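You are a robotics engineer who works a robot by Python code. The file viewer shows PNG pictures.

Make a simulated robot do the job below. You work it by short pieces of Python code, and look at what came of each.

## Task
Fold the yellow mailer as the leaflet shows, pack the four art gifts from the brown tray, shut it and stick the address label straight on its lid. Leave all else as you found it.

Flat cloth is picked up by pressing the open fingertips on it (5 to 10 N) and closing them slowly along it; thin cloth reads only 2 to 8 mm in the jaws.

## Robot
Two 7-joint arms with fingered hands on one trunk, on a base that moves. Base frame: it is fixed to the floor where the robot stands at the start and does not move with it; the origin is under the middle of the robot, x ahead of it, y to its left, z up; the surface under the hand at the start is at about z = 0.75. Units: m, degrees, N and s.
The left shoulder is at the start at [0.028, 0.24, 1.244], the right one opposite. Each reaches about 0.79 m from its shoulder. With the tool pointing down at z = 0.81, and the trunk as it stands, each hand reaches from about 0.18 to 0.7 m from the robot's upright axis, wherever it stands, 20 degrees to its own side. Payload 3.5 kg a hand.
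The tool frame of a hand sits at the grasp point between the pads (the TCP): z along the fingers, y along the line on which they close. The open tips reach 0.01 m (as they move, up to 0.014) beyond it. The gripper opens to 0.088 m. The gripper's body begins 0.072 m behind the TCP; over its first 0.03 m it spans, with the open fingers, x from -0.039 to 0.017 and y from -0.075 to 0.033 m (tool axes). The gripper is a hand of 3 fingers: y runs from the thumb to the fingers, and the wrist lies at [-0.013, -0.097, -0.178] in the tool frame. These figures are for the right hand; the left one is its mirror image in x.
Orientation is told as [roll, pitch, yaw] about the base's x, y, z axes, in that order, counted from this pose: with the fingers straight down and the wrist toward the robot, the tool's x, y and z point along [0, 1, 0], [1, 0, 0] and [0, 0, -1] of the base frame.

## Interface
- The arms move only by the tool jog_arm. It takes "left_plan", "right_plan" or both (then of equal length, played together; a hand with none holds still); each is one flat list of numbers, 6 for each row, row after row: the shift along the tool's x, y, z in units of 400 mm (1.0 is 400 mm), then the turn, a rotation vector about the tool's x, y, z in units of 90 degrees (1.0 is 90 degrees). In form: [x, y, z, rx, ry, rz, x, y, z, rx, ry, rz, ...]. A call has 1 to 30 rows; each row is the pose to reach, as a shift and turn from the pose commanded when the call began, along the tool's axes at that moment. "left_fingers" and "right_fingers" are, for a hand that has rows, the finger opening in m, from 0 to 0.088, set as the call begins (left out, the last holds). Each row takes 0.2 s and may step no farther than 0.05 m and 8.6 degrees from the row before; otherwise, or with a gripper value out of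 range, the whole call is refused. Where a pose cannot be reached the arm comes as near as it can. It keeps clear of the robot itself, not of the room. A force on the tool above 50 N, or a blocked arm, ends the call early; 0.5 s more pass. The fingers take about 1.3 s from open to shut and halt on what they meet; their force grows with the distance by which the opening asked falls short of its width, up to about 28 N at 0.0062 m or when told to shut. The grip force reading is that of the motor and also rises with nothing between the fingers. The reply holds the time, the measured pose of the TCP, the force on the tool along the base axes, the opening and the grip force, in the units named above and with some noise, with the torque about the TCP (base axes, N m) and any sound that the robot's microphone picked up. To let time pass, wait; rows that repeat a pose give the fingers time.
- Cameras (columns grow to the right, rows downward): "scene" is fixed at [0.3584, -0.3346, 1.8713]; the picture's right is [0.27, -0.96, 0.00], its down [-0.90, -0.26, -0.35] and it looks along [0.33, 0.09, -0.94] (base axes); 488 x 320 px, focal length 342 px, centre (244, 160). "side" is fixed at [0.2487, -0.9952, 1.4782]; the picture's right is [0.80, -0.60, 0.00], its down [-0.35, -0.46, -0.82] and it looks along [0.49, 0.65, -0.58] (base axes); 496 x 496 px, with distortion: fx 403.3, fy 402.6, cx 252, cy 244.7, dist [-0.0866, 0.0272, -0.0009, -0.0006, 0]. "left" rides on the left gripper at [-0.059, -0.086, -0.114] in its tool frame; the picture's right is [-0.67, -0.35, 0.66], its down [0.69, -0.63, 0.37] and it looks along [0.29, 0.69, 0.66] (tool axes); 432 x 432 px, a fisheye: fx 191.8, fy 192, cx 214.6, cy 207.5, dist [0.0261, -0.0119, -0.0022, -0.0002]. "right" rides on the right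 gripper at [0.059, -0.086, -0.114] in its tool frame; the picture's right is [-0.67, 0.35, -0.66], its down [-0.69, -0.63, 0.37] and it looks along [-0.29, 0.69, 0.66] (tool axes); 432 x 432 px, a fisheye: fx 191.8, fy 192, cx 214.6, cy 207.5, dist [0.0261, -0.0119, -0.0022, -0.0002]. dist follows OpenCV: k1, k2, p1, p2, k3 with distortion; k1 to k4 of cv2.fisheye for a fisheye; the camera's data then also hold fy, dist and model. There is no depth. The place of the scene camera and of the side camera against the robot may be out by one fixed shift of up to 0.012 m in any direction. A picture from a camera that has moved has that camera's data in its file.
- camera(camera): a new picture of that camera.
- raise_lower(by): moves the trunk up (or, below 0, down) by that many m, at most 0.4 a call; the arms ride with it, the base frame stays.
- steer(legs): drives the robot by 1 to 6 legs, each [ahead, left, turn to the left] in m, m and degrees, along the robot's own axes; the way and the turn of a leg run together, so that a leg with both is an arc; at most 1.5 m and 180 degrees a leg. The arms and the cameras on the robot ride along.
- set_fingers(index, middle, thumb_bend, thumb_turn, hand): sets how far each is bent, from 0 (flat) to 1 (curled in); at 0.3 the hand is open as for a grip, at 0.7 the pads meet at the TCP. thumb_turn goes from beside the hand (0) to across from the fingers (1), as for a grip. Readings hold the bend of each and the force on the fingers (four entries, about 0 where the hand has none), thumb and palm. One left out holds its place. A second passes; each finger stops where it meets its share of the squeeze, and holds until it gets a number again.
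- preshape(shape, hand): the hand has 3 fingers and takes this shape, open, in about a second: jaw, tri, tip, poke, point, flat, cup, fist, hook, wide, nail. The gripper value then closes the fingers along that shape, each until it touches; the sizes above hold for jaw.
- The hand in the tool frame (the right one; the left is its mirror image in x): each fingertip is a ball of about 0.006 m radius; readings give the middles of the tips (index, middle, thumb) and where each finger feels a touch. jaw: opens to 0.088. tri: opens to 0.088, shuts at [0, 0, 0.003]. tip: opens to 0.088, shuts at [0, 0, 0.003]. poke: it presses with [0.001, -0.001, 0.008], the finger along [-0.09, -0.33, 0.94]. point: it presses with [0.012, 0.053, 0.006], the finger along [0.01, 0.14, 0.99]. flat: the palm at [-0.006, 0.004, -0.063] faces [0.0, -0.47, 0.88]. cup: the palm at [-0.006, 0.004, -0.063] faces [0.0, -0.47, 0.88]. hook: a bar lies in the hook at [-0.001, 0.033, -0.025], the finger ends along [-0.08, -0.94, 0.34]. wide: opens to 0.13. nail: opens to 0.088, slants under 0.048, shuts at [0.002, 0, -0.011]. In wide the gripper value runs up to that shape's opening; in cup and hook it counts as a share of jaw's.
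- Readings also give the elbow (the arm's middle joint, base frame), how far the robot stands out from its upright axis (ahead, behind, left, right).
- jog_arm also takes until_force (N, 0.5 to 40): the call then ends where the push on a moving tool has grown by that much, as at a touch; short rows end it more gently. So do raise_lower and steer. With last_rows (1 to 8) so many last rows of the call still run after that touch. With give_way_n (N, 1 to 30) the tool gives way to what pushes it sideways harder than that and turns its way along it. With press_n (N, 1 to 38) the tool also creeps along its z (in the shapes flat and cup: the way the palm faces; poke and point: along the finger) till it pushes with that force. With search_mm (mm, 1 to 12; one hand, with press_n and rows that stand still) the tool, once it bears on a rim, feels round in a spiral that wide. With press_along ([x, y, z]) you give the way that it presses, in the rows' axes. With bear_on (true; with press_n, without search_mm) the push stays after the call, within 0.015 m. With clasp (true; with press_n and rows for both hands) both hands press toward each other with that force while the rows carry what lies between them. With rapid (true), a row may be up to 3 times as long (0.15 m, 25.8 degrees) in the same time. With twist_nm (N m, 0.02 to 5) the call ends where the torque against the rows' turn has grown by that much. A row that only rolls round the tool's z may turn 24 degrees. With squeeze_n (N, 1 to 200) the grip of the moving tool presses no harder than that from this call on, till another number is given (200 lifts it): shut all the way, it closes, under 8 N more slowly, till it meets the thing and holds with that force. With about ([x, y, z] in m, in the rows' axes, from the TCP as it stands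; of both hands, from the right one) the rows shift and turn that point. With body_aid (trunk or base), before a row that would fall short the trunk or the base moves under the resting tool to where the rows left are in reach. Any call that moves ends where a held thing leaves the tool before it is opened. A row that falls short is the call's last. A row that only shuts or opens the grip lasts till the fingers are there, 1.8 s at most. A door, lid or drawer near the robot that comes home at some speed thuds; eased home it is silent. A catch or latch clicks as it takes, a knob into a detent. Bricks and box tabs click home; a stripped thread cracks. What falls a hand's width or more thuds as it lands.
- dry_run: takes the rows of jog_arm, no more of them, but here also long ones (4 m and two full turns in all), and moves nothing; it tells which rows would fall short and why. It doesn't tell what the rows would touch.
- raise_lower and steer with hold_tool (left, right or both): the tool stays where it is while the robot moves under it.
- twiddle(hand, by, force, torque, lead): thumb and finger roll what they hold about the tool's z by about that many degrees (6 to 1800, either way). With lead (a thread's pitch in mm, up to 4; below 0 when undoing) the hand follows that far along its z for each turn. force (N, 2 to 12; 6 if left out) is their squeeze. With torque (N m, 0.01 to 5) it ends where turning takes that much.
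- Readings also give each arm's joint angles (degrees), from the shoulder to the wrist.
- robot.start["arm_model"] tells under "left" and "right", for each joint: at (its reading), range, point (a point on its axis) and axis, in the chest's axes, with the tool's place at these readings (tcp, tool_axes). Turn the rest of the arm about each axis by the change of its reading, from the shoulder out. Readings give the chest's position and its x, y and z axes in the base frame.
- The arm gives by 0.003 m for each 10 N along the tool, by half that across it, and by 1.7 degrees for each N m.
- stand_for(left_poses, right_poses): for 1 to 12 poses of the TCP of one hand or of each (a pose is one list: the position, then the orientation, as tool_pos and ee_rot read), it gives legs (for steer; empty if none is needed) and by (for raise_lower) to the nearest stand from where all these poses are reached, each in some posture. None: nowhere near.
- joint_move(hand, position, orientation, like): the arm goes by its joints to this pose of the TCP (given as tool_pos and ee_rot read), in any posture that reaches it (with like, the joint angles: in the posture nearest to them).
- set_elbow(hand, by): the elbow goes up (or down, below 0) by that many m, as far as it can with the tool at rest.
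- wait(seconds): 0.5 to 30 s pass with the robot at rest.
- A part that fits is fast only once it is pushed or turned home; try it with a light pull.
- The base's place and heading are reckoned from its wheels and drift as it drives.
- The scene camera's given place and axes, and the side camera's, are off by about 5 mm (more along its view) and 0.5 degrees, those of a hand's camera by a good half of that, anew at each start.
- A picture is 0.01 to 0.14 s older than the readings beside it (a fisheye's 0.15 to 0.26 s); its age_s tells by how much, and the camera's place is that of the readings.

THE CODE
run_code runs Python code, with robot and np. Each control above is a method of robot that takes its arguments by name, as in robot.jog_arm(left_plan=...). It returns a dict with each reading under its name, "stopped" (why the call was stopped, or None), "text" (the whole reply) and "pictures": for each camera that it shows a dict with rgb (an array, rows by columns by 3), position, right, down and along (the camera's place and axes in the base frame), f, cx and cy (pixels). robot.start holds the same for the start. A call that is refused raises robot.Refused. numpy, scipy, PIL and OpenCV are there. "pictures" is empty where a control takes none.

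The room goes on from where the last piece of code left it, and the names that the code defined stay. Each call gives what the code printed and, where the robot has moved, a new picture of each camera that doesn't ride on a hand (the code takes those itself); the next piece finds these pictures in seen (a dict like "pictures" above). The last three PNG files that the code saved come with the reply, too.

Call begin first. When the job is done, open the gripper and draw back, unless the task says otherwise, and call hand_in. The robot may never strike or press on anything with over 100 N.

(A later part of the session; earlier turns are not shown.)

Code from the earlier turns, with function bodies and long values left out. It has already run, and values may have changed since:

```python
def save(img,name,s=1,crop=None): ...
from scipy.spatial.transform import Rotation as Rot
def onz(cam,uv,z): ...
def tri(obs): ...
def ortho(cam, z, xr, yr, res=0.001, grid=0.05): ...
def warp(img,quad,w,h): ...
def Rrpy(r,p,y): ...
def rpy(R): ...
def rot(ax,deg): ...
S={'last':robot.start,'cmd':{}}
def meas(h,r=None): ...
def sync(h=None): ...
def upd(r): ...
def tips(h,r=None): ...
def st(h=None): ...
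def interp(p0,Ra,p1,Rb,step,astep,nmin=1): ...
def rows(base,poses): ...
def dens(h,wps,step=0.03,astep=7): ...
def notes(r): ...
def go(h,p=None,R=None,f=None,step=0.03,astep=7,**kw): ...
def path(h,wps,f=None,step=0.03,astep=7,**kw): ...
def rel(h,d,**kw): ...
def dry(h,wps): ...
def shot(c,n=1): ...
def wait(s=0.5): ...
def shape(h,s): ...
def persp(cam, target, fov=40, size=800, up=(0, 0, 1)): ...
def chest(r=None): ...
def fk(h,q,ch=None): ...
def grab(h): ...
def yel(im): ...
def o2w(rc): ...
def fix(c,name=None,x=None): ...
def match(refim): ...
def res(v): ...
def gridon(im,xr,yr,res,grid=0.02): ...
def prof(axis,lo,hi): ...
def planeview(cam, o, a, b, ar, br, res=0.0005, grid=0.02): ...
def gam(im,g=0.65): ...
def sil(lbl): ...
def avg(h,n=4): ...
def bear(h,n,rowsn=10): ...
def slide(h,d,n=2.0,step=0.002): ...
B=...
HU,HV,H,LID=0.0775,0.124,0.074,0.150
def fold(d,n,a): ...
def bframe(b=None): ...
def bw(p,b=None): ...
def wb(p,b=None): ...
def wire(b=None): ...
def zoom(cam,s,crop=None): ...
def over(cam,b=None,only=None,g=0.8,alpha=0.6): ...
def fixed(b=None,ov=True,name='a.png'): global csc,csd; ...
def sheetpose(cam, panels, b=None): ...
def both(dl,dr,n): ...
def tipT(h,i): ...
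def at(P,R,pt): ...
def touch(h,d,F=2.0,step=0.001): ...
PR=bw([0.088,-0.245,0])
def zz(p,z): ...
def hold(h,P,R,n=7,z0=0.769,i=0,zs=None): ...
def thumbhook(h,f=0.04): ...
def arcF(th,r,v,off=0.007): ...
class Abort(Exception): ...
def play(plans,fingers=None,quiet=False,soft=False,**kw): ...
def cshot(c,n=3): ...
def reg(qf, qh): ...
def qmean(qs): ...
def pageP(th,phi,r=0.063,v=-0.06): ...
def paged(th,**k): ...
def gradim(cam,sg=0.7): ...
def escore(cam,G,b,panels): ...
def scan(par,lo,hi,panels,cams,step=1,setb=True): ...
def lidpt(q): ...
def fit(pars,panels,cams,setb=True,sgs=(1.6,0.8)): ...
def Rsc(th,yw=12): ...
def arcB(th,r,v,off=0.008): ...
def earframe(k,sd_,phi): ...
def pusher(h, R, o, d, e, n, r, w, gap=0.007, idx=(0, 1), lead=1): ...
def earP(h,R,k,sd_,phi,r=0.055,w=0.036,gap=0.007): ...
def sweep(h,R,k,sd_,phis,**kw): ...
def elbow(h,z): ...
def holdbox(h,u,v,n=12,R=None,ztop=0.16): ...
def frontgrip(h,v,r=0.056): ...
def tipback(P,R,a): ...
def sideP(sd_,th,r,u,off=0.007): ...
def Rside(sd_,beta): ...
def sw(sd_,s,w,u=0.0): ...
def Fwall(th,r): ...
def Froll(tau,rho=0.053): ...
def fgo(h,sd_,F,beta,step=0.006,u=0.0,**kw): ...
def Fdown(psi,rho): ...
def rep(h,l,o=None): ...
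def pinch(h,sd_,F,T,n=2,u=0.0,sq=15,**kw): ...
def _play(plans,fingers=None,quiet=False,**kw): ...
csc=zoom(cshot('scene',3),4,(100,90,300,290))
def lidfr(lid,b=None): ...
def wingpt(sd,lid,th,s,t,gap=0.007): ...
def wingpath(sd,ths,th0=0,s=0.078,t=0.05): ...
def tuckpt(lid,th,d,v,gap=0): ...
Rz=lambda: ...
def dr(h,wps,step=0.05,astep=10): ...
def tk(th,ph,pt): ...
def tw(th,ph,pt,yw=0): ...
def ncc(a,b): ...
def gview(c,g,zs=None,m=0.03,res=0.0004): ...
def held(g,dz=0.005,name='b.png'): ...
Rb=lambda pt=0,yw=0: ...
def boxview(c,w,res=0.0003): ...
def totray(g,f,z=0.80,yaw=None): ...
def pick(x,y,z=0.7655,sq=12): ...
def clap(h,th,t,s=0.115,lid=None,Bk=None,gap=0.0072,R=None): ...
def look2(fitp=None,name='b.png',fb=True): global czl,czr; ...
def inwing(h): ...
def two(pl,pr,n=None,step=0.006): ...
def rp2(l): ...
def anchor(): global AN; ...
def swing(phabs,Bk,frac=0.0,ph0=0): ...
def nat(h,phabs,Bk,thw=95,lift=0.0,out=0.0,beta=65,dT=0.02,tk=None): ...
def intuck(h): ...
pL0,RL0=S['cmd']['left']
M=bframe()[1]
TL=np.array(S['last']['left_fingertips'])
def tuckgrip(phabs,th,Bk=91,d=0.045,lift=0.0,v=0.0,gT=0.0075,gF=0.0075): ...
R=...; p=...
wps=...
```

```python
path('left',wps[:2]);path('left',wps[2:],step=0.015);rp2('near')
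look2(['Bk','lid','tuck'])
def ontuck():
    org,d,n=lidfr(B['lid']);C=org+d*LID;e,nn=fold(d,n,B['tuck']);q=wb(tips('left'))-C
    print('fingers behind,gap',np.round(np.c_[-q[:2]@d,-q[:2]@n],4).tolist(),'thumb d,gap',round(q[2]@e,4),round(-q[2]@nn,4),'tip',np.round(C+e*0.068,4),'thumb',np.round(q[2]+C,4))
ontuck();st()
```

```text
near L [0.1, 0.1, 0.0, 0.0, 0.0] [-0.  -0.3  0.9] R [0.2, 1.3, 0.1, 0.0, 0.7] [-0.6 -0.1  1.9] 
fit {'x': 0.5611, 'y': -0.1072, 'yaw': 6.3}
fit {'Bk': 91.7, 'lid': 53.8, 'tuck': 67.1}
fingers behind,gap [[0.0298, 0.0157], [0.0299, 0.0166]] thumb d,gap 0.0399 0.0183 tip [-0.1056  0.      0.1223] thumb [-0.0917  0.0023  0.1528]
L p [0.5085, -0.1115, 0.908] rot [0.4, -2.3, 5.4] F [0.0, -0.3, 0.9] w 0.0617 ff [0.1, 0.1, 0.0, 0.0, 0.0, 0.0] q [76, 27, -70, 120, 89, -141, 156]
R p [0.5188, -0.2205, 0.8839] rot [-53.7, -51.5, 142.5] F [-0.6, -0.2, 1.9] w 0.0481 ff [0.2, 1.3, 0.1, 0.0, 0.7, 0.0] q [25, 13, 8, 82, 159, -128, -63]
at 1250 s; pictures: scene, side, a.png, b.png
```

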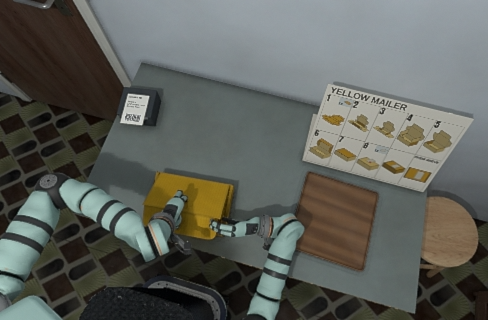

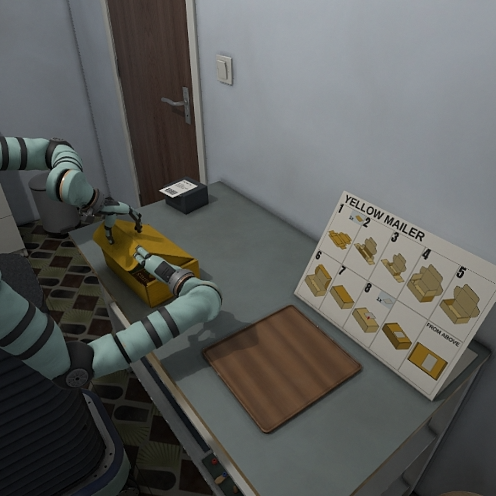

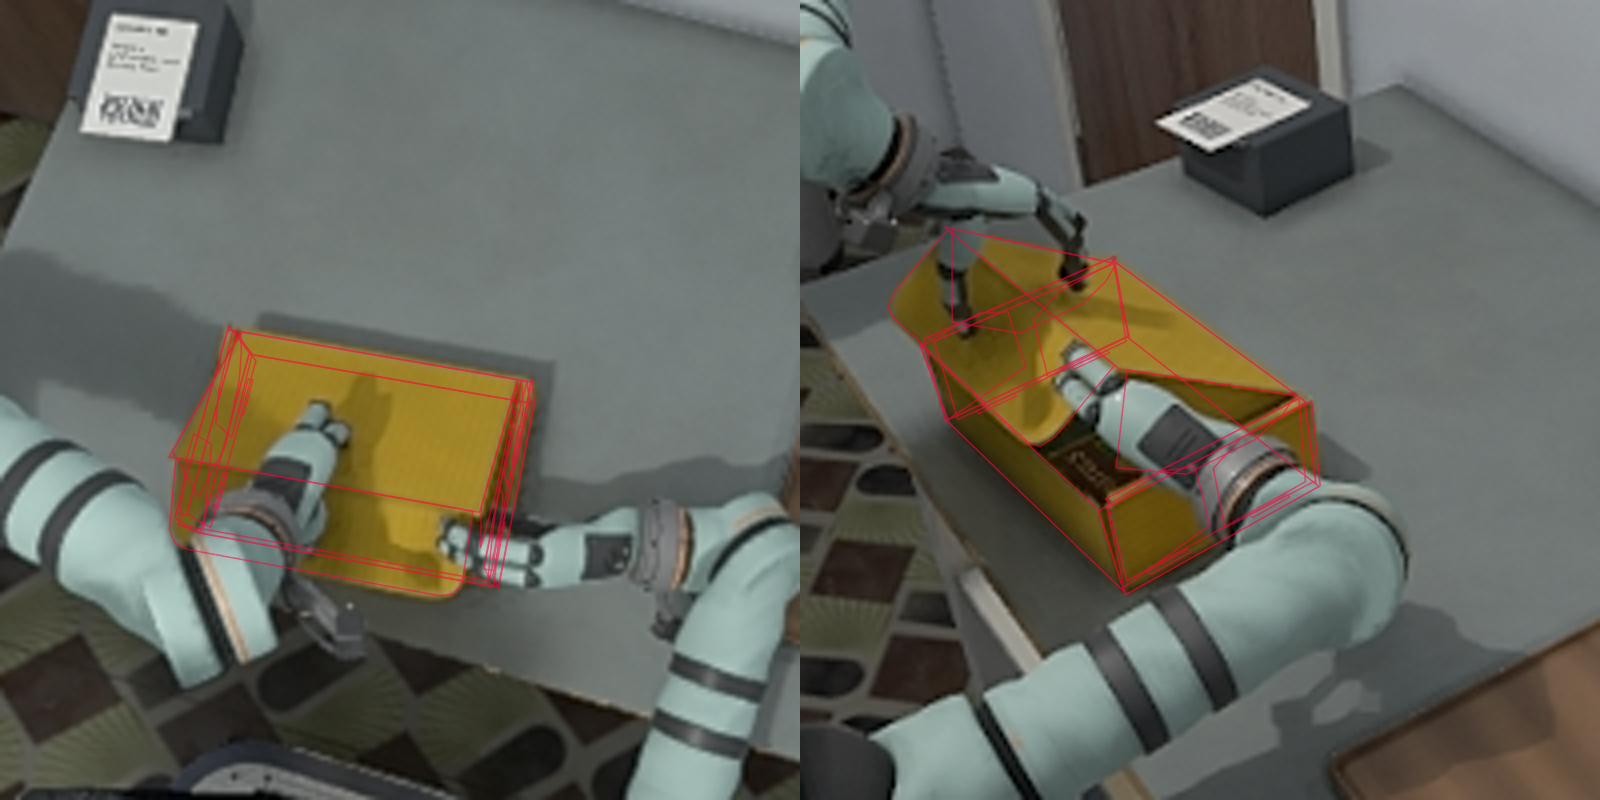

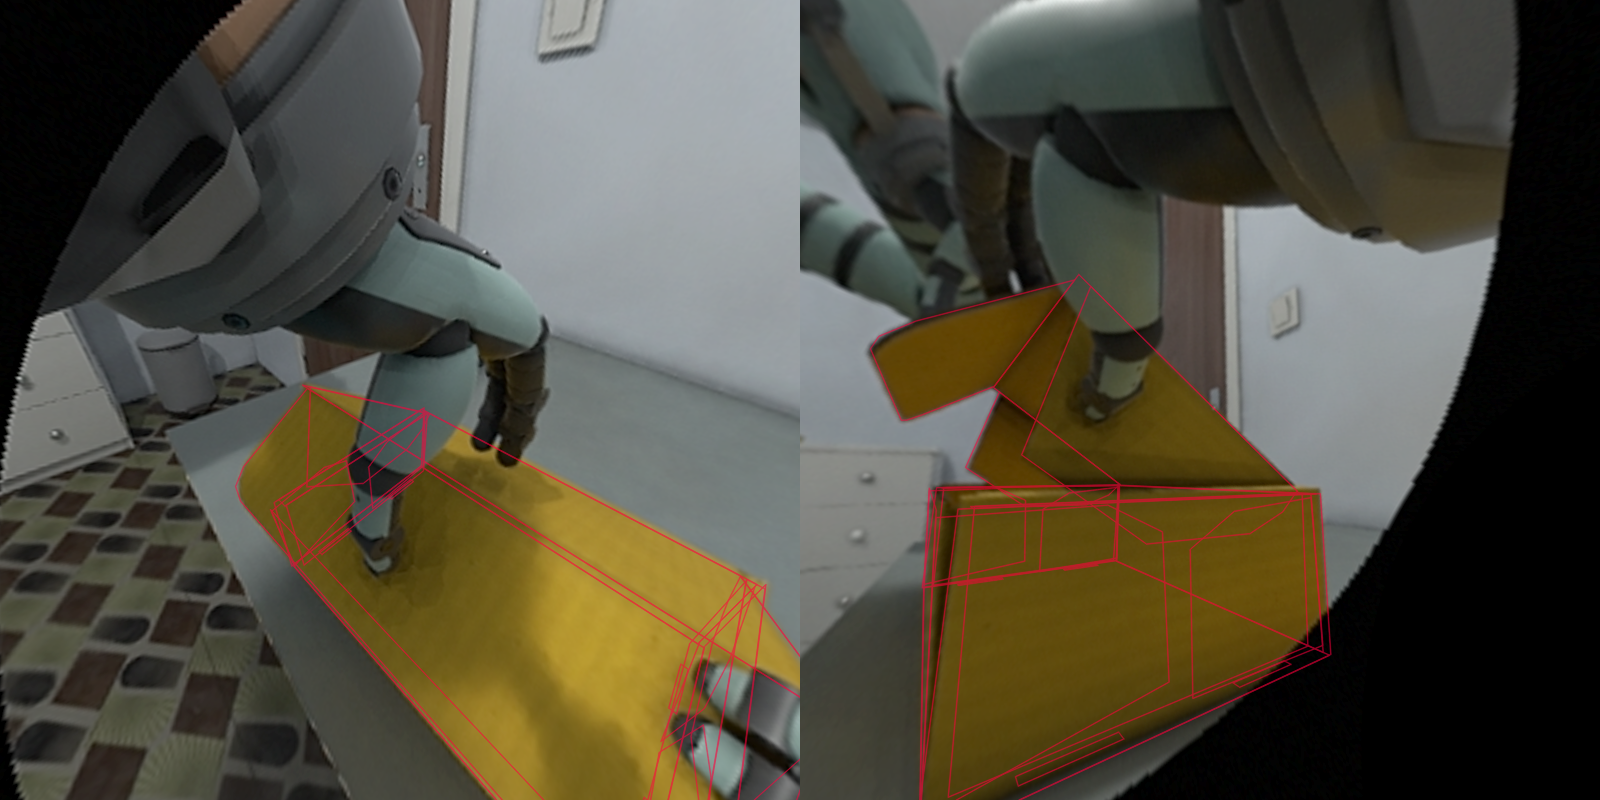

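```python
for lf in [0.005,0.002,-0.001]:
    go('left',*tuckgrip(55.5,67,92,lift=lf),step=0.003);rp2(lf)
pR0,RR0=S['cmd']['right'];M=bframe()[1]
go('right',pR0-M[:,1]*0.006+RR0[:,1]*0.006,step=0.002);rp2('a')
go('right',pR0-M[:,1]*0.06+np.array([0,0,0.025]),step=0.012);rp2('b')
Rbs=Rrpy(0,-10,B['yaw']+97)
p,R=S['cmd']['right'];play({'right':[(p,R)]*3},{'right':0.003})
PR=tipT('right',0);print(S['last']['right_fingertips'])
wps=[(bw([0.03,-0.21,0.16]),Rrpy(0,-30,B['yaw']+90)),(at(bw([0.11,-0.13,0.14]),Rbs,PR),Rbs),(at(bw([0.105,-0.03,0.12]),Rbs,PR),Rbs),(at(bw([0.10,-0.03,0.052]),Rbs,PR),Rbs)]
dr('right',wps)
look2(['Bk','lid','tuck']);ontuck()
```

```text
0.005 L [0.1, 0.0, 0.1, 0.0, 0.0] [ 0.2 -0.  -1. ] R [0.4, 1.5, 0.0, 0.0, 0.6] [-0.6 -0.2  1.7] 
0.002 L [0.1, 0.0, 0.0, 0.0, 0.0] [-0.2 -0.3  0.5] R [0.5, 1.4, 0.0, 0.0, 0.8] [-1.1 -1.5  1.7] 
-0.001 L [0.4, 0.1, 0.0, 0.0, 0.9] [0.  0.3 2.8] R [0.2, 1.3, 0.0, 0.0, 0.7] [-1.2 -0.2  0.8] 
  >> stopped in row 4 (right hand): the held thing left the tool; the commanded pose is now the measured one
Traceback (most recent call last):
  File "code142", line 4, in <module>
    go('right',pR0-M[:,1]*0.006+RR0[:,1]*0.006,step=0.002);rp2('a')
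    ~~^^^^^^^^^^^^^^^^^^^^^^^^^^^^^^^^^^^^^^^^^^^^^^^^^^^^
  File "code4", line 67, in go
    return play({h:dens(h,[(p,R)],step,astep)},None if f is None else {h:f},**kw)
  File "code25", line 19, in play
    if r['stopped'] and 'until_force' not in kw: raise Abort('stopped')
                                                 ^^^^^^^^^^^^^^^^^^^^^^
Abort: stopped
at 1254 s; pictures: scene, side
```

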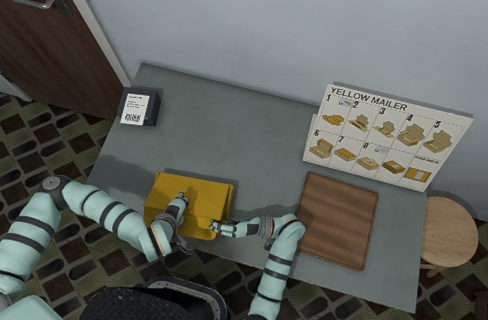

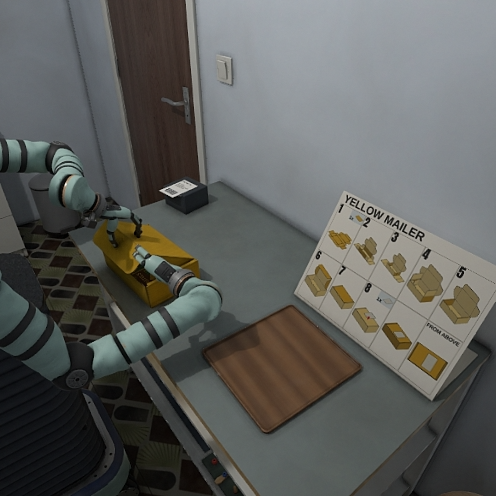

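```python
sync('right');go('right',f=0.066);rp2('open')
go('right',pR0-M[:,1]*0.06+np.array([0,0,0.025]),step=0.012);rp2('b')
Rbs=Rrpy(0,-10,B['yaw']+97)
p,R=S['cmd']['right'];play({'right':[(p,R)]*3},{'right':0.003})
PR=tipT('right',0);print(S['last']['right_fingertips'])
wps=[(bw([0.03,-0.21,0.16]),Rrpy(0,-30,B['yaw']+90)),(at(bw([0.11,-0.13,0.14]),Rbs,PR),Rbs),(at(bw([0.105,-0.03,0.12]),Rbs,PR),Rbs),(at(bw([0.10,-0.03,0.052]),Rbs,PR),Rbs)]
dr('right',wps)
look2(['Bk','lid','tuck']);ontuck()
```

```text
open L [0.3, 0.7, 0.0, 0.0, 0.8] [ 0.7 -1.2  1.2] R [0.1, 0.0, 0.0, 0.1, 0.0] [-0.1 -0.5  1.1] 
Traceback (most recent call last):
  File "code143", line 2, in <module>
    go('right',pR0-M[:,1]*0.06+np.array([0,0,0.025]),step=0.012);rp2('b')
    ~~^^^^^^^^^^^^^^^^^^^^^^^^^^^^^^^^^^^^^^^^^^^^^^^^^^^^^^^^^^
  File "code4", line 67, in go
    return play({h:dens(h,[(p,R)],step,astep)},None if f is None else {h:f},**kw)
  File "code25", line 10, in play
    if 'every row is in reach' not in t: raise Abort('dry: '+t)
                                         ^^^^^^^^^^^^^^^^^^^^^^
Abort: dry: right hand would fall short: row 4, 5, 6 (row 4: joint 5 at its end (1 is at the shoulder); short by 0.011 m and 0.0 degrees; another posture of the arm reaches the last pose; with body_aid the robot looks for a place from which the rows are in reach)
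right fingertips at the last pose, as now bent (base frame): [[0.502, -0.261, 0.936], [0.514, -0.261, 0.944], [0.545, -0.292, 0.877]]
at 1255 s; pictures: scene, side
```

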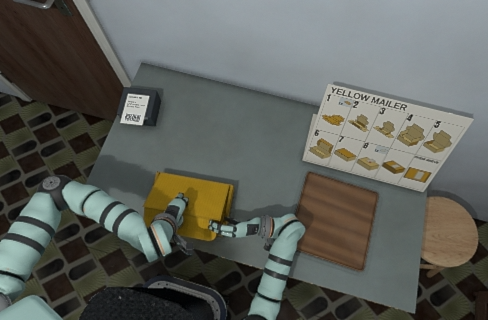

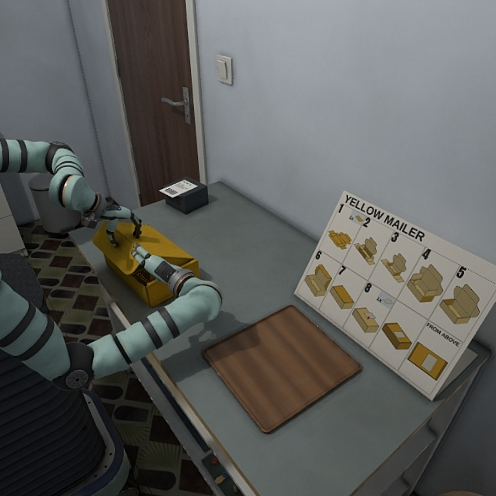

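```python
p,R=S['cmd']['right']
Rr=lambda a:Rot.from_rotvec(M[:,1]*np.radians(a)).as_matrix()@R
path('right',[(p-M[:,1]*0.02+np.array([0,0,0.012]),Rr(6)),(p-M[:,1]*0.06+np.array([0,0,0.025]),Rr(25))],step=0.012,astep=4);rp2('b')
Rbs=Rrpy(0,-10,B['yaw']+97)
p,R=S['cmd']['right'];play({'right':[(p,R)]*3},{'right':0.003})
PR=tipT('right',0);print(S['last']['right_fingertips'])
wps=[(bw([0.03,-0.21,0.16]),Rrpy(0,-30,B['yaw']+90)),(at(bw([0.11,-0.13,0.14]),Rbs,PR),Rbs),(at(bw([0.105,-0.03,0.12]),Rbs,PR),Rbs),(at(bw([0.10,-0.03,0.052]),Rbs,PR),Rbs)]
dr('right',wps)
look2(['Bk','lid','tuck']);ontuck()
```

```text
b L [0.1, 0.1, 0.0, 0.1, 1.1] [-0.9  0.1  0.5] R [0.1, 0.1, 0.0, 0.1, 0.1] [-0.6 -0.2 -0.2] 
[[0.0046, 0.0066, 0.0039], [-0.0092, 0.0064, 0.0027], [0.0008, -0.0088, 0.003]]
12 every row is in reach
fit {'x': 0.5616, 'y': -0.1067, 'yaw': 6.2}
fit {'Bk': 91.5, 'lid': 55.2, 'tuck': 66.3}
fingers behind,gap [[0.0384, 0.0083], [0.038, 0.0091]] thumb d,gap 0.0417 0.0079 tip [-0.1068  0.      0.1193] thumb [-0.089  -0.0005  0.1403]
at 1260 s; pictures: scene, side, a.png, b.png
```

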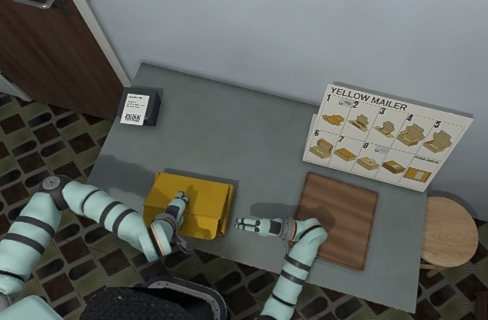

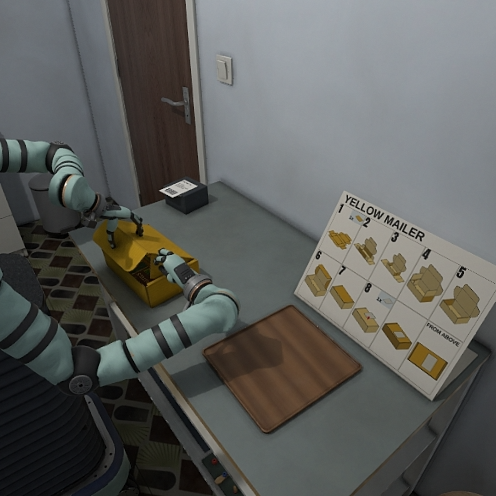

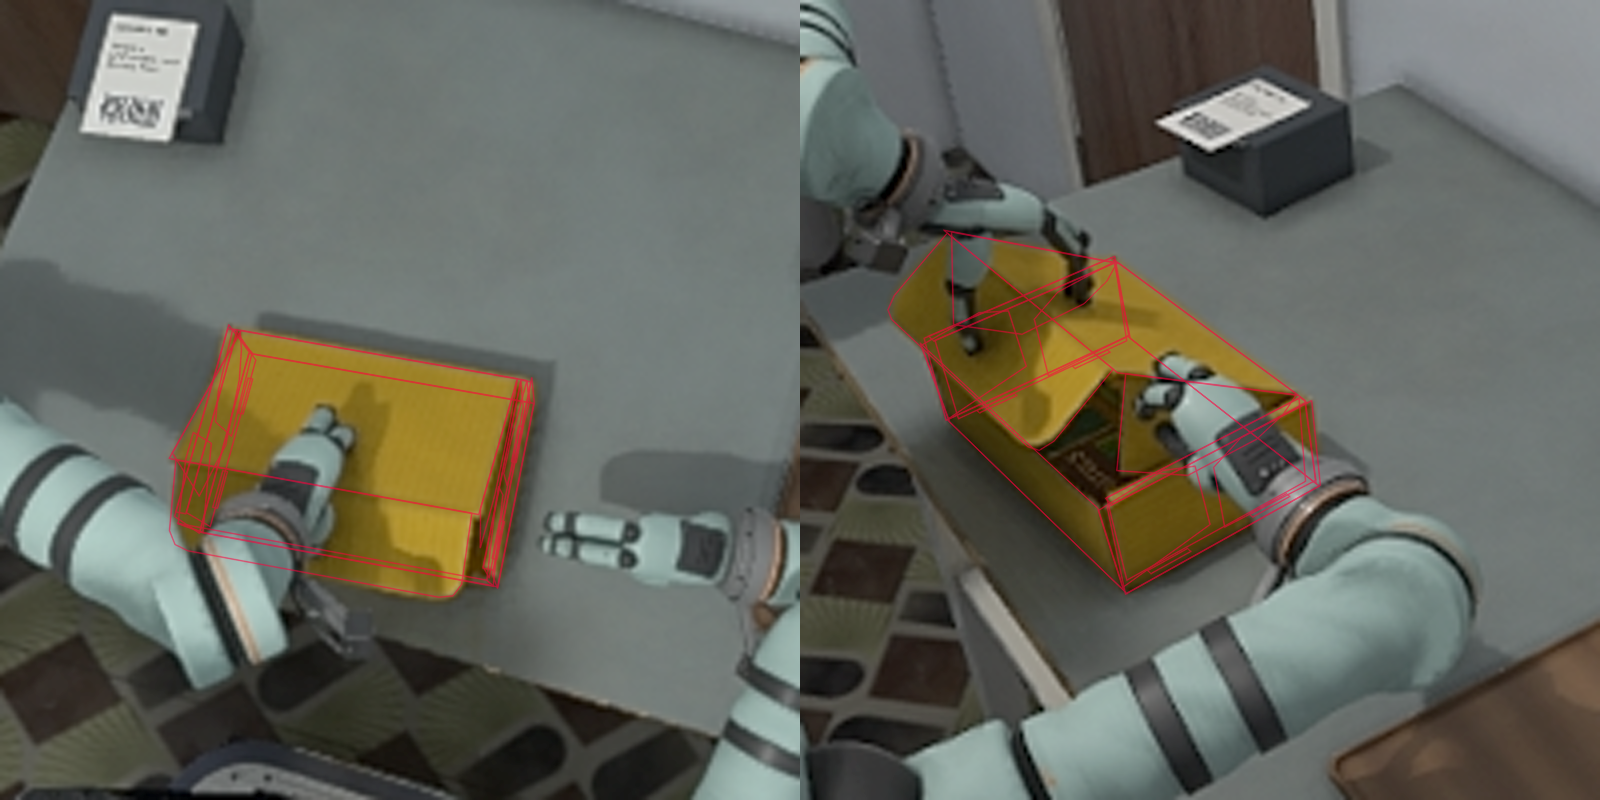

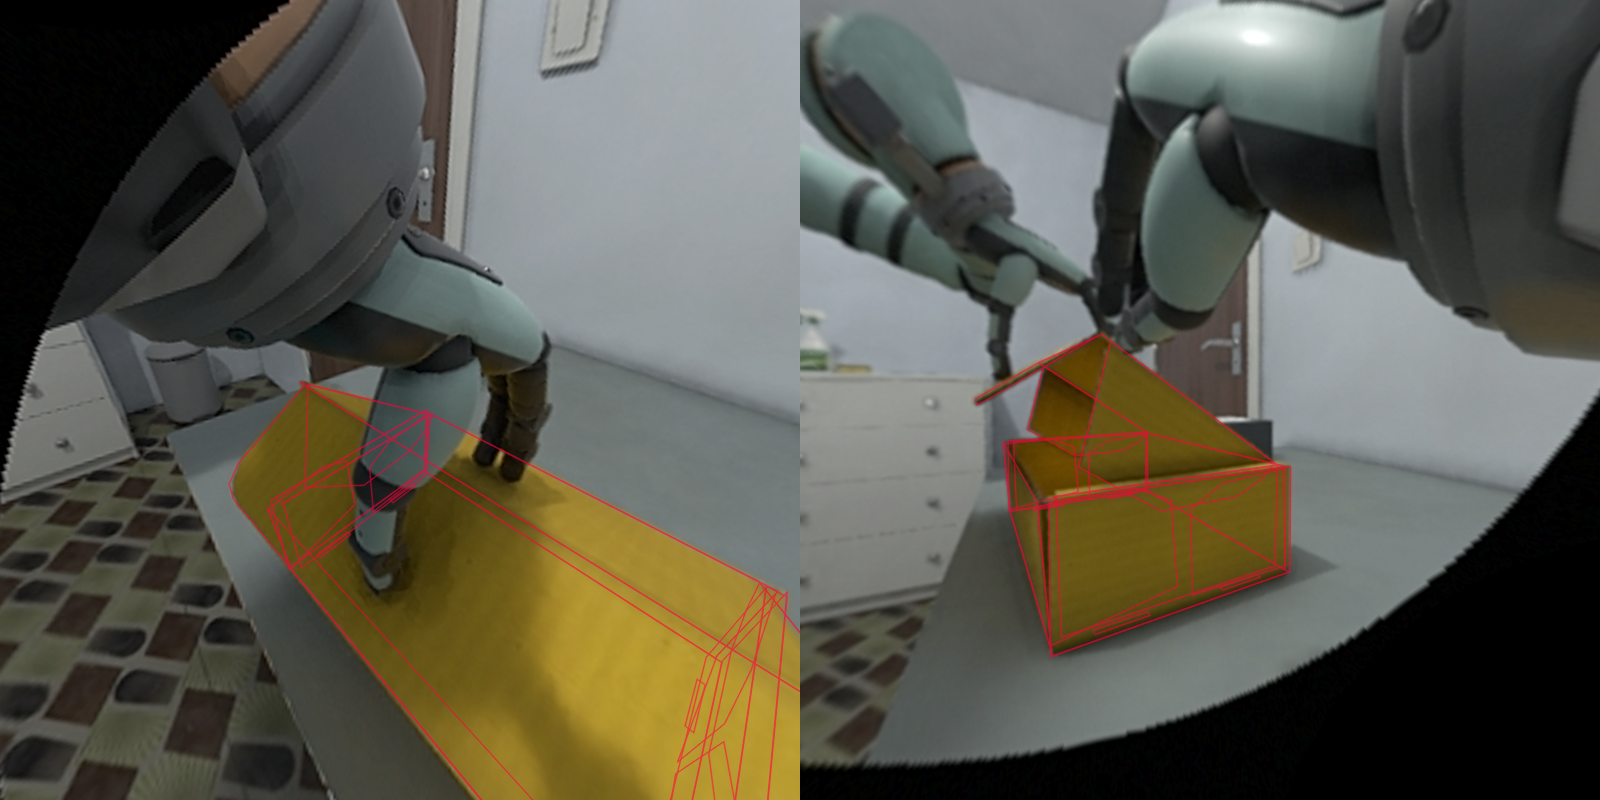

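```python
path('right',wps[:3]);path('right',wps[3:],step=0.012);rp2('down')
for u in [0.094,0.090,0.0875]:
    go('right',at(bw([u,-0.03,0.052]),Rbs,PR),step=0.003);rp2(u)
print(np.round(wb(tips('right')),4))
look2(['Bk','lid','tuck']);ontuck();st()
```

```text
down L [0.1, 0.0, 0.1, 0.0, 1.0] [-0.1 -0.4  1.2] R [0.1, 0.0, 0.0, 0.0, 0.0] [0.8 0.9 0. ] 
0.094 L [0.1, 0.1, 0.0, 0.0, 0.5] [-0.3  0.   0.3] R [0.1, 0.0, 0.0, 0.0, 0.0] [-0.3 -0.6 -0.1] 
0.09 L [0.1, 0.0, 0.0, 0.0, 0.7] [ 0.3 -0.7  1. ] R [0.1, 0.0, 0.0, 0.1, 0.0] [ 0.6 -0.6  0.1] 
0.0875 L [0.1, 0.2, 0.0, 0.1, 0.4] [-0.3  0.   0.3] R [0.1, 0.1, 0.0, 0.0, 0.1] [-0.1  0.7 -0.1] 
[[ 0.085  -0.029   0.0518]
 [ 0.0992 -0.0289  0.0532]
 [ 0.0911 -0.0449  0.0503]]
fit {'x': 0.5605, 'y': -0.1066, 'yaw': 6.6}
fit {'Bk': 90.3, 'lid': 56.6, 'tuck': 65.2}
fingers behind,gap [[0.0383, 0.0082], [0.038, 0.009]] thumb d,gap 0.042 0.0088 tip [-0.1061  0.      0.1198] thumb [-8.87e-02 -1.00e-04  1.41e-01]
L p [0.511, -0.1125, 0.8959] rot [0.5, -2.3, 6.0] F [-0.3, 0.0, 0.3] w 0.0629 ff [0.1, 0.2, 0.0, 0.1, 0.4, 0.1] q [75, 26, -71, 119, 86, -140, 155]
R p [0.6559, -0.1334, 0.8063] rot [0.1, -10.1, 103.3] F [-0.2, 0.7, -0.1] w 0.0021 ff [0.1, 0.1, 0.0, 0.0, 0.1, 0.1] q [63, 8, -8, 42, 100, -109, -51]
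at 1268 s; pictures: scene, side, a.png, b.png
```

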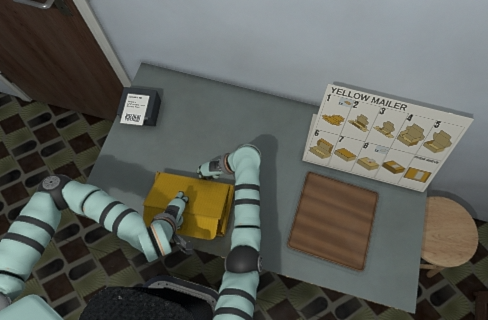

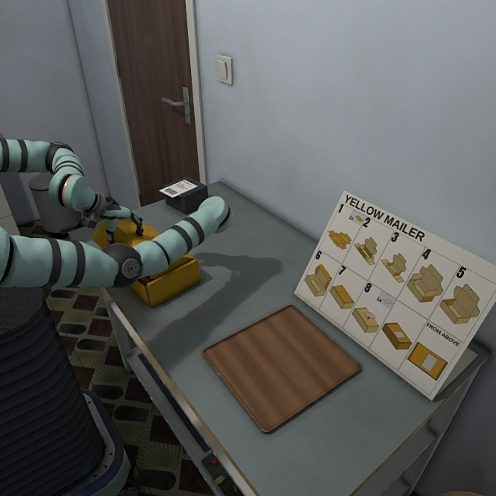

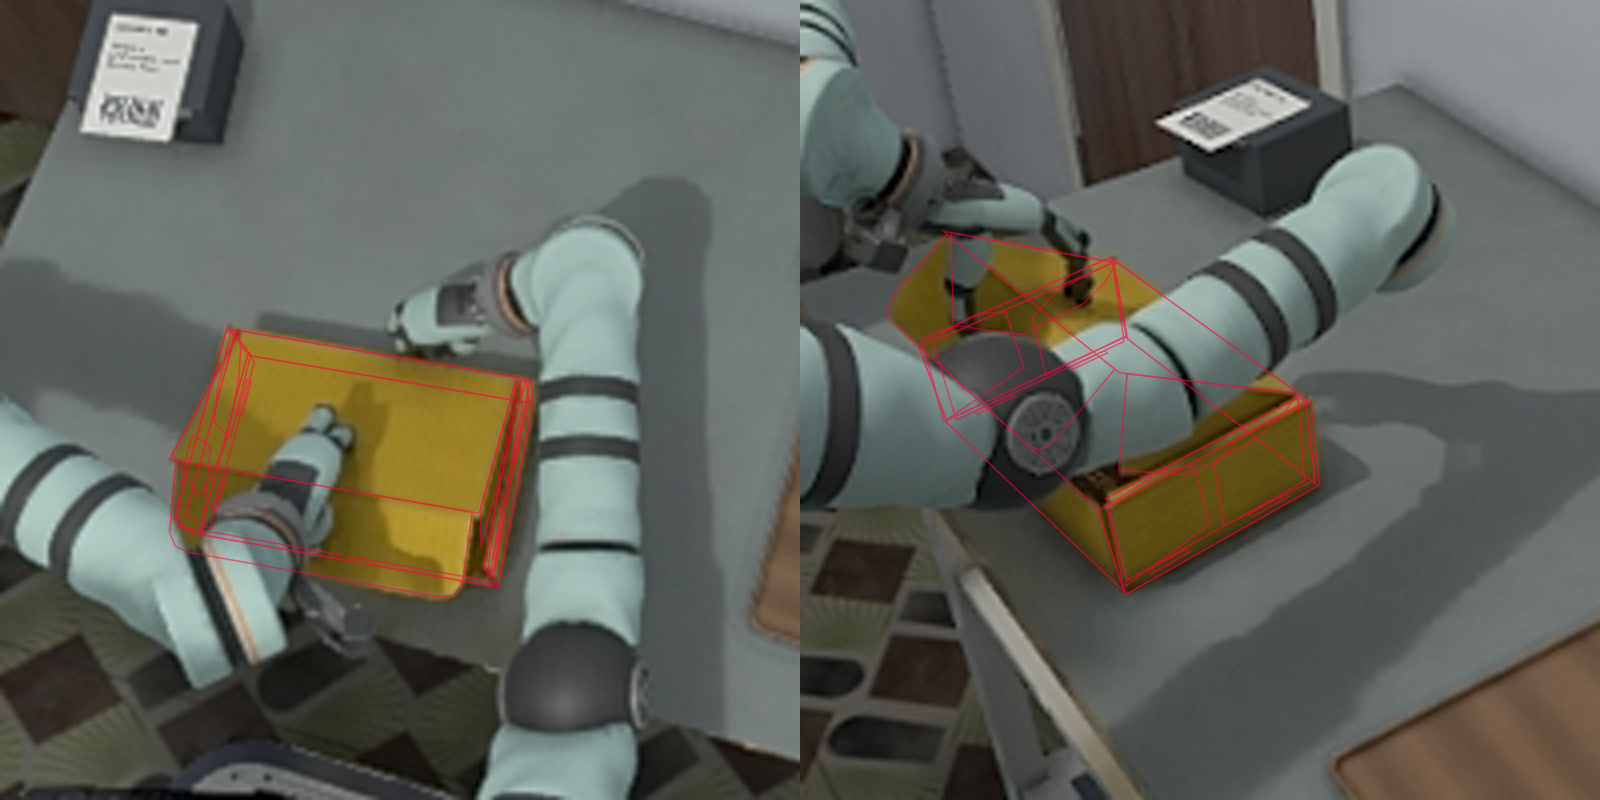

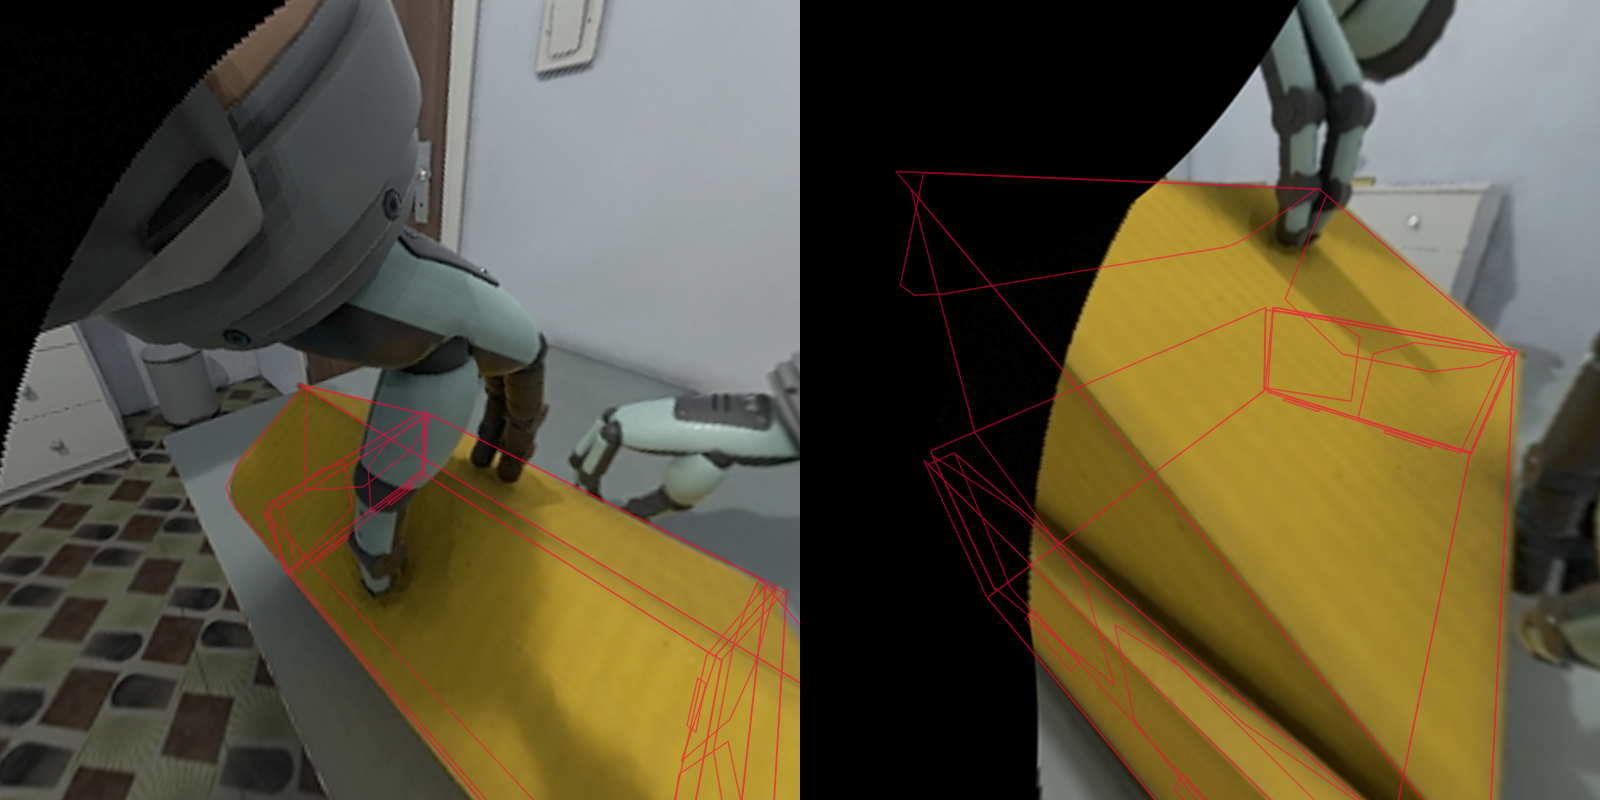

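```python
r=upd(robot.set_elbow(hand='right',by=0.14));print(r['stopped'],r['right_elbow']);st('right')
B.update(x=0.5615,y=-0.1067,yaw=6.3,Bk=91,lid=55.7,tuck=66)
for ph,th in [(56.5,70),(56.5,76),(56.5,82),(56.5,88),(57,94)]:
    go('left',*tuckgrip(ph,th,90.5,d=0.044,gT=0.007,gF=0.008),step=0.003,astep=3);rp2(th)
B.update(lid=57,tuck=88,Bk=90)
fixed();scan('tuck',70,100,['tuck'],[csc,csd])
look2(['Bk','lid','tuck']);ontuck();print(np.round(wb(tips('right')),4))
```

```text
None [0.4521, -0.3754, 1.0611]
R p [0.6572, -0.133, 0.8068] rot [0.1, -10.0, 103.3] F [0.7, -0.6, -0.2] w 0.0021 ff [0.0, 0.1, 0.1, 0.1, 0.0, 0.1] q [79, 26, -79, 43, 158, -75, -70]
70 L [0.1, 0.0, 0.0, 0.0, 1.7] [-1.2  0.1  1.7] R [0.1, 0.0, 0.0, 0.0, 0.0] [-1.1  0.   1.1] 
76 L [0.0, 0.0, 0.1, 0.1, 2.3] [-1.7 -0.1  2. ] R [0.2, 0.1, 0.0, 0.1, 0.0] [1.3 0.4 0. ] 
82 L [0.0, 0.0, 0.0, 0.1, 2.8] [-3.  -0.1  1.5] R [0.5, 0.1, 0.0, 0.0, 0.0] [ 0.6  0.1 -0.7] 
88 L [0.0, 0.0, 0.0, 0.0, 3.5] [-2.4  0.9  1.2] R [1.0, 0.0, 0.0, 0.0, 0.0] [ 0.3 -0.3  0.3] 
94 L [0.0, 0.0, 0.0, 0.1, 3.9] [-3.2 -0.5  2.4] R [1.3, 0.0, 0.0, 0.0, 0.0] [ 1.3 -0.2 -0.6] 
tuck best 90.0 per cam [90.0, 82.0]
fit {'x': 0.5636, 'y': -0.1063, 'yaw': 5.8}
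fit {'Bk': 91.0, 'lid': 57.5, 'tuck': 88.2}
fingers behind,gap [[0.0514, 0.0084], [0.0509, 0.0091]] thumb d,gap 0.0425 0.0066 tip [-0.089   0.      0.0955] thumb [-0.0805 -0.0008  0.1204]
[[ 0.0844 -0.0296  0.0534]
 [ 0.0982 -0.0281  0.0536]
 [ 0.0903 -0.0442  0.0507]]
at 1274 s; pictures: scene, side, a.png, b.png
```

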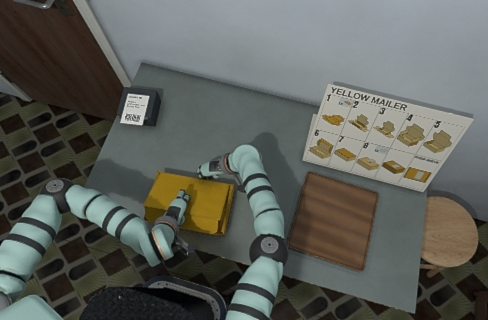

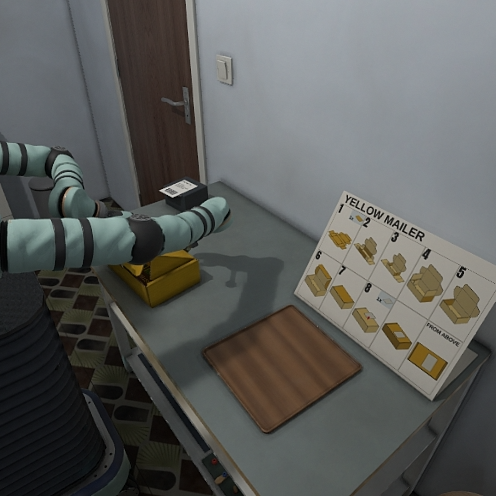

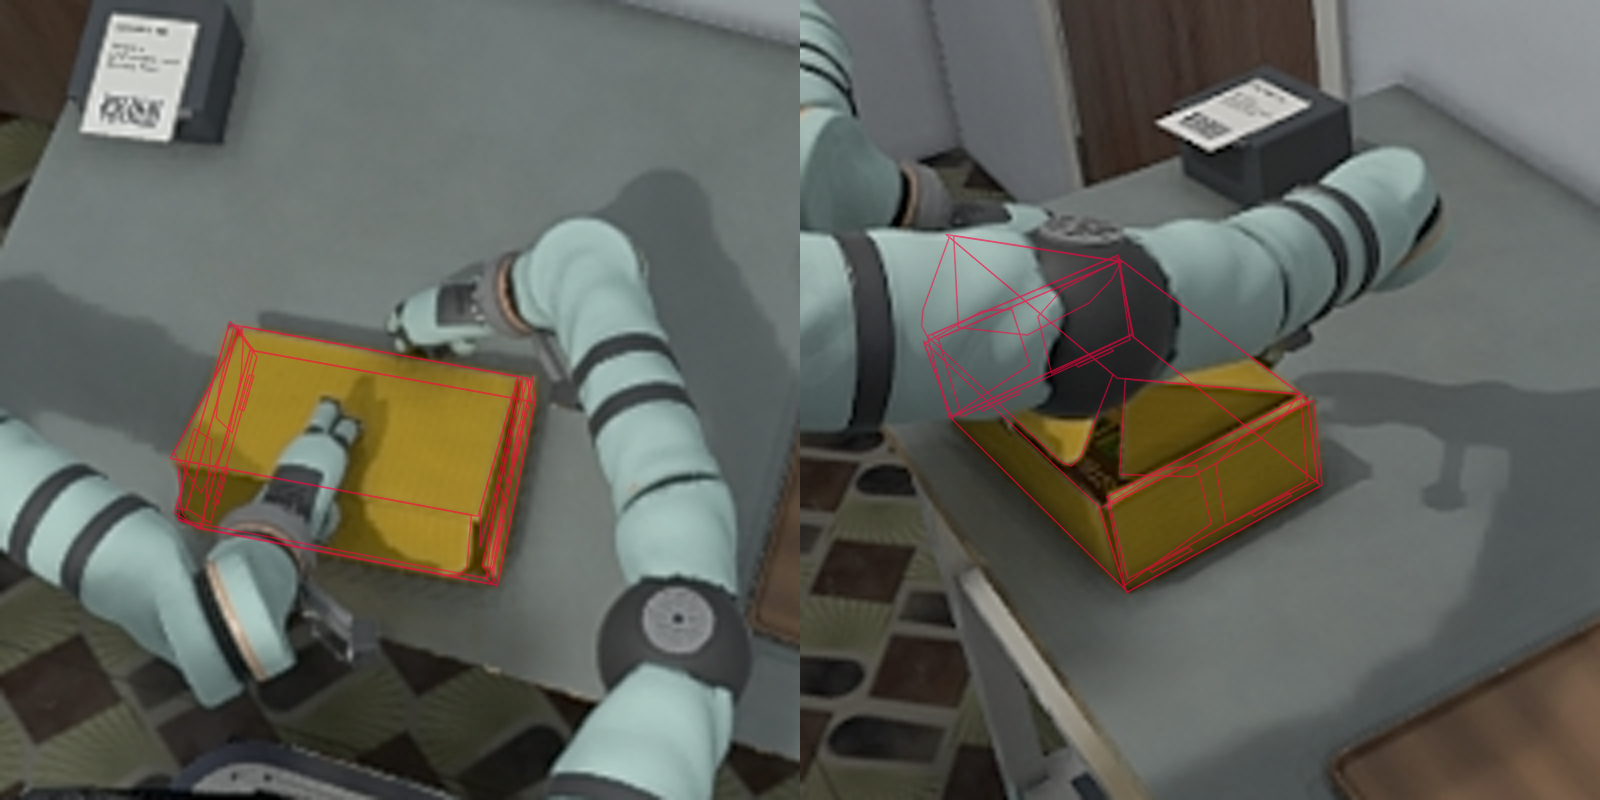

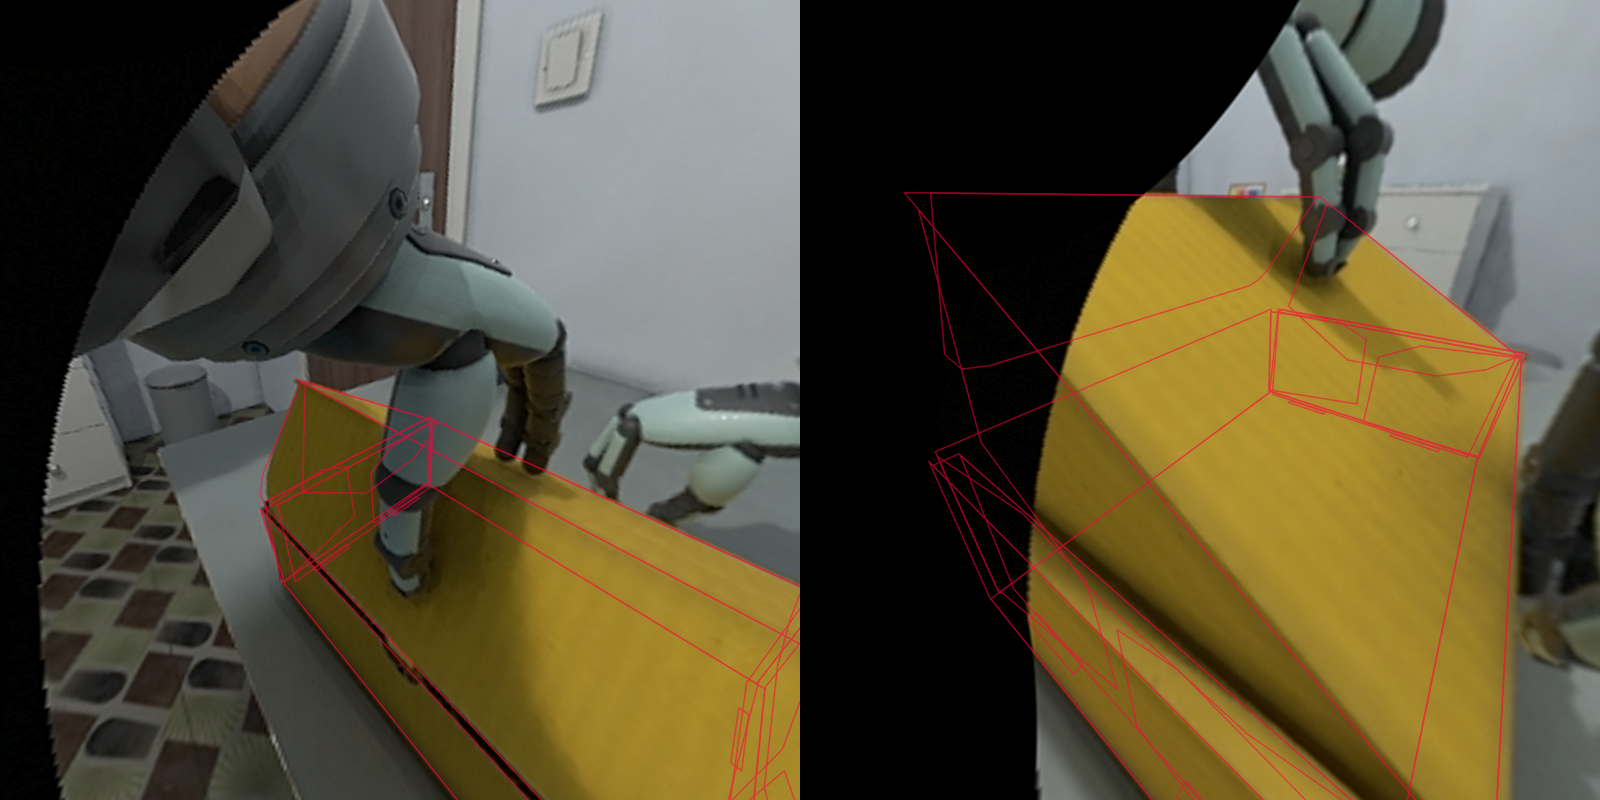

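```python
B.update(x=0.5635,y=-0.1064,yaw=6.1)
for ph,th in [(57.5,96),(57.5,100),(58,103)]:
    go('left',*tuckgrip(ph,th,90.5,d=0.044,gT=0.007,gF=0.008),step=0.003,astep=3);rp2(th)
B.update(lid=58,tuck=99,Bk=90.5)
look2(['Bk','lid','tuck'],fb=False);ontuck()
c=cshot('left',3);z=persp(c,bw([-0.08,-0.03,0.08]),60,900);save(np.hstack([gam(z['rgb']),over(z)]),'c.png')
```

```text
96 L [0.0, 0.0, 0.0, 0.1, 4.3] [-4.4  1.   1.8] R [2.1, 0.1, 0.0, 0.0, 0.1] [1.9 0.3 0.9] 
100 L [0.0, 0.1, 0.1, 0.0, 4.0] [-3.2 -0.3  1.6] R [3.0, 0.0, 0.1, 0.1, 0.1] [ 3.1 -0.  -0.2] 
103 L [0.2, 0.0, 0.0, 0.0, 4.3] [-3.4  0.1  2.6] R [2.7, 0.0, 0.0, 0.0, 0.1] [ 2.4 -0.1 -0.4] 
fit {'Bk': 90.7, 'lid': 58.6, 'tuck': 102.0}
fingers behind,gap [[0.06, 0.0088], [0.0596, 0.0095]] thumb d,gap 0.0415 0.0069 tip [-0.0742  0.      0.0862] thumb [-0.0722  0.001   0.1135]
at 1276 s; pictures: scene, side, a.png, b.png, c.png
```

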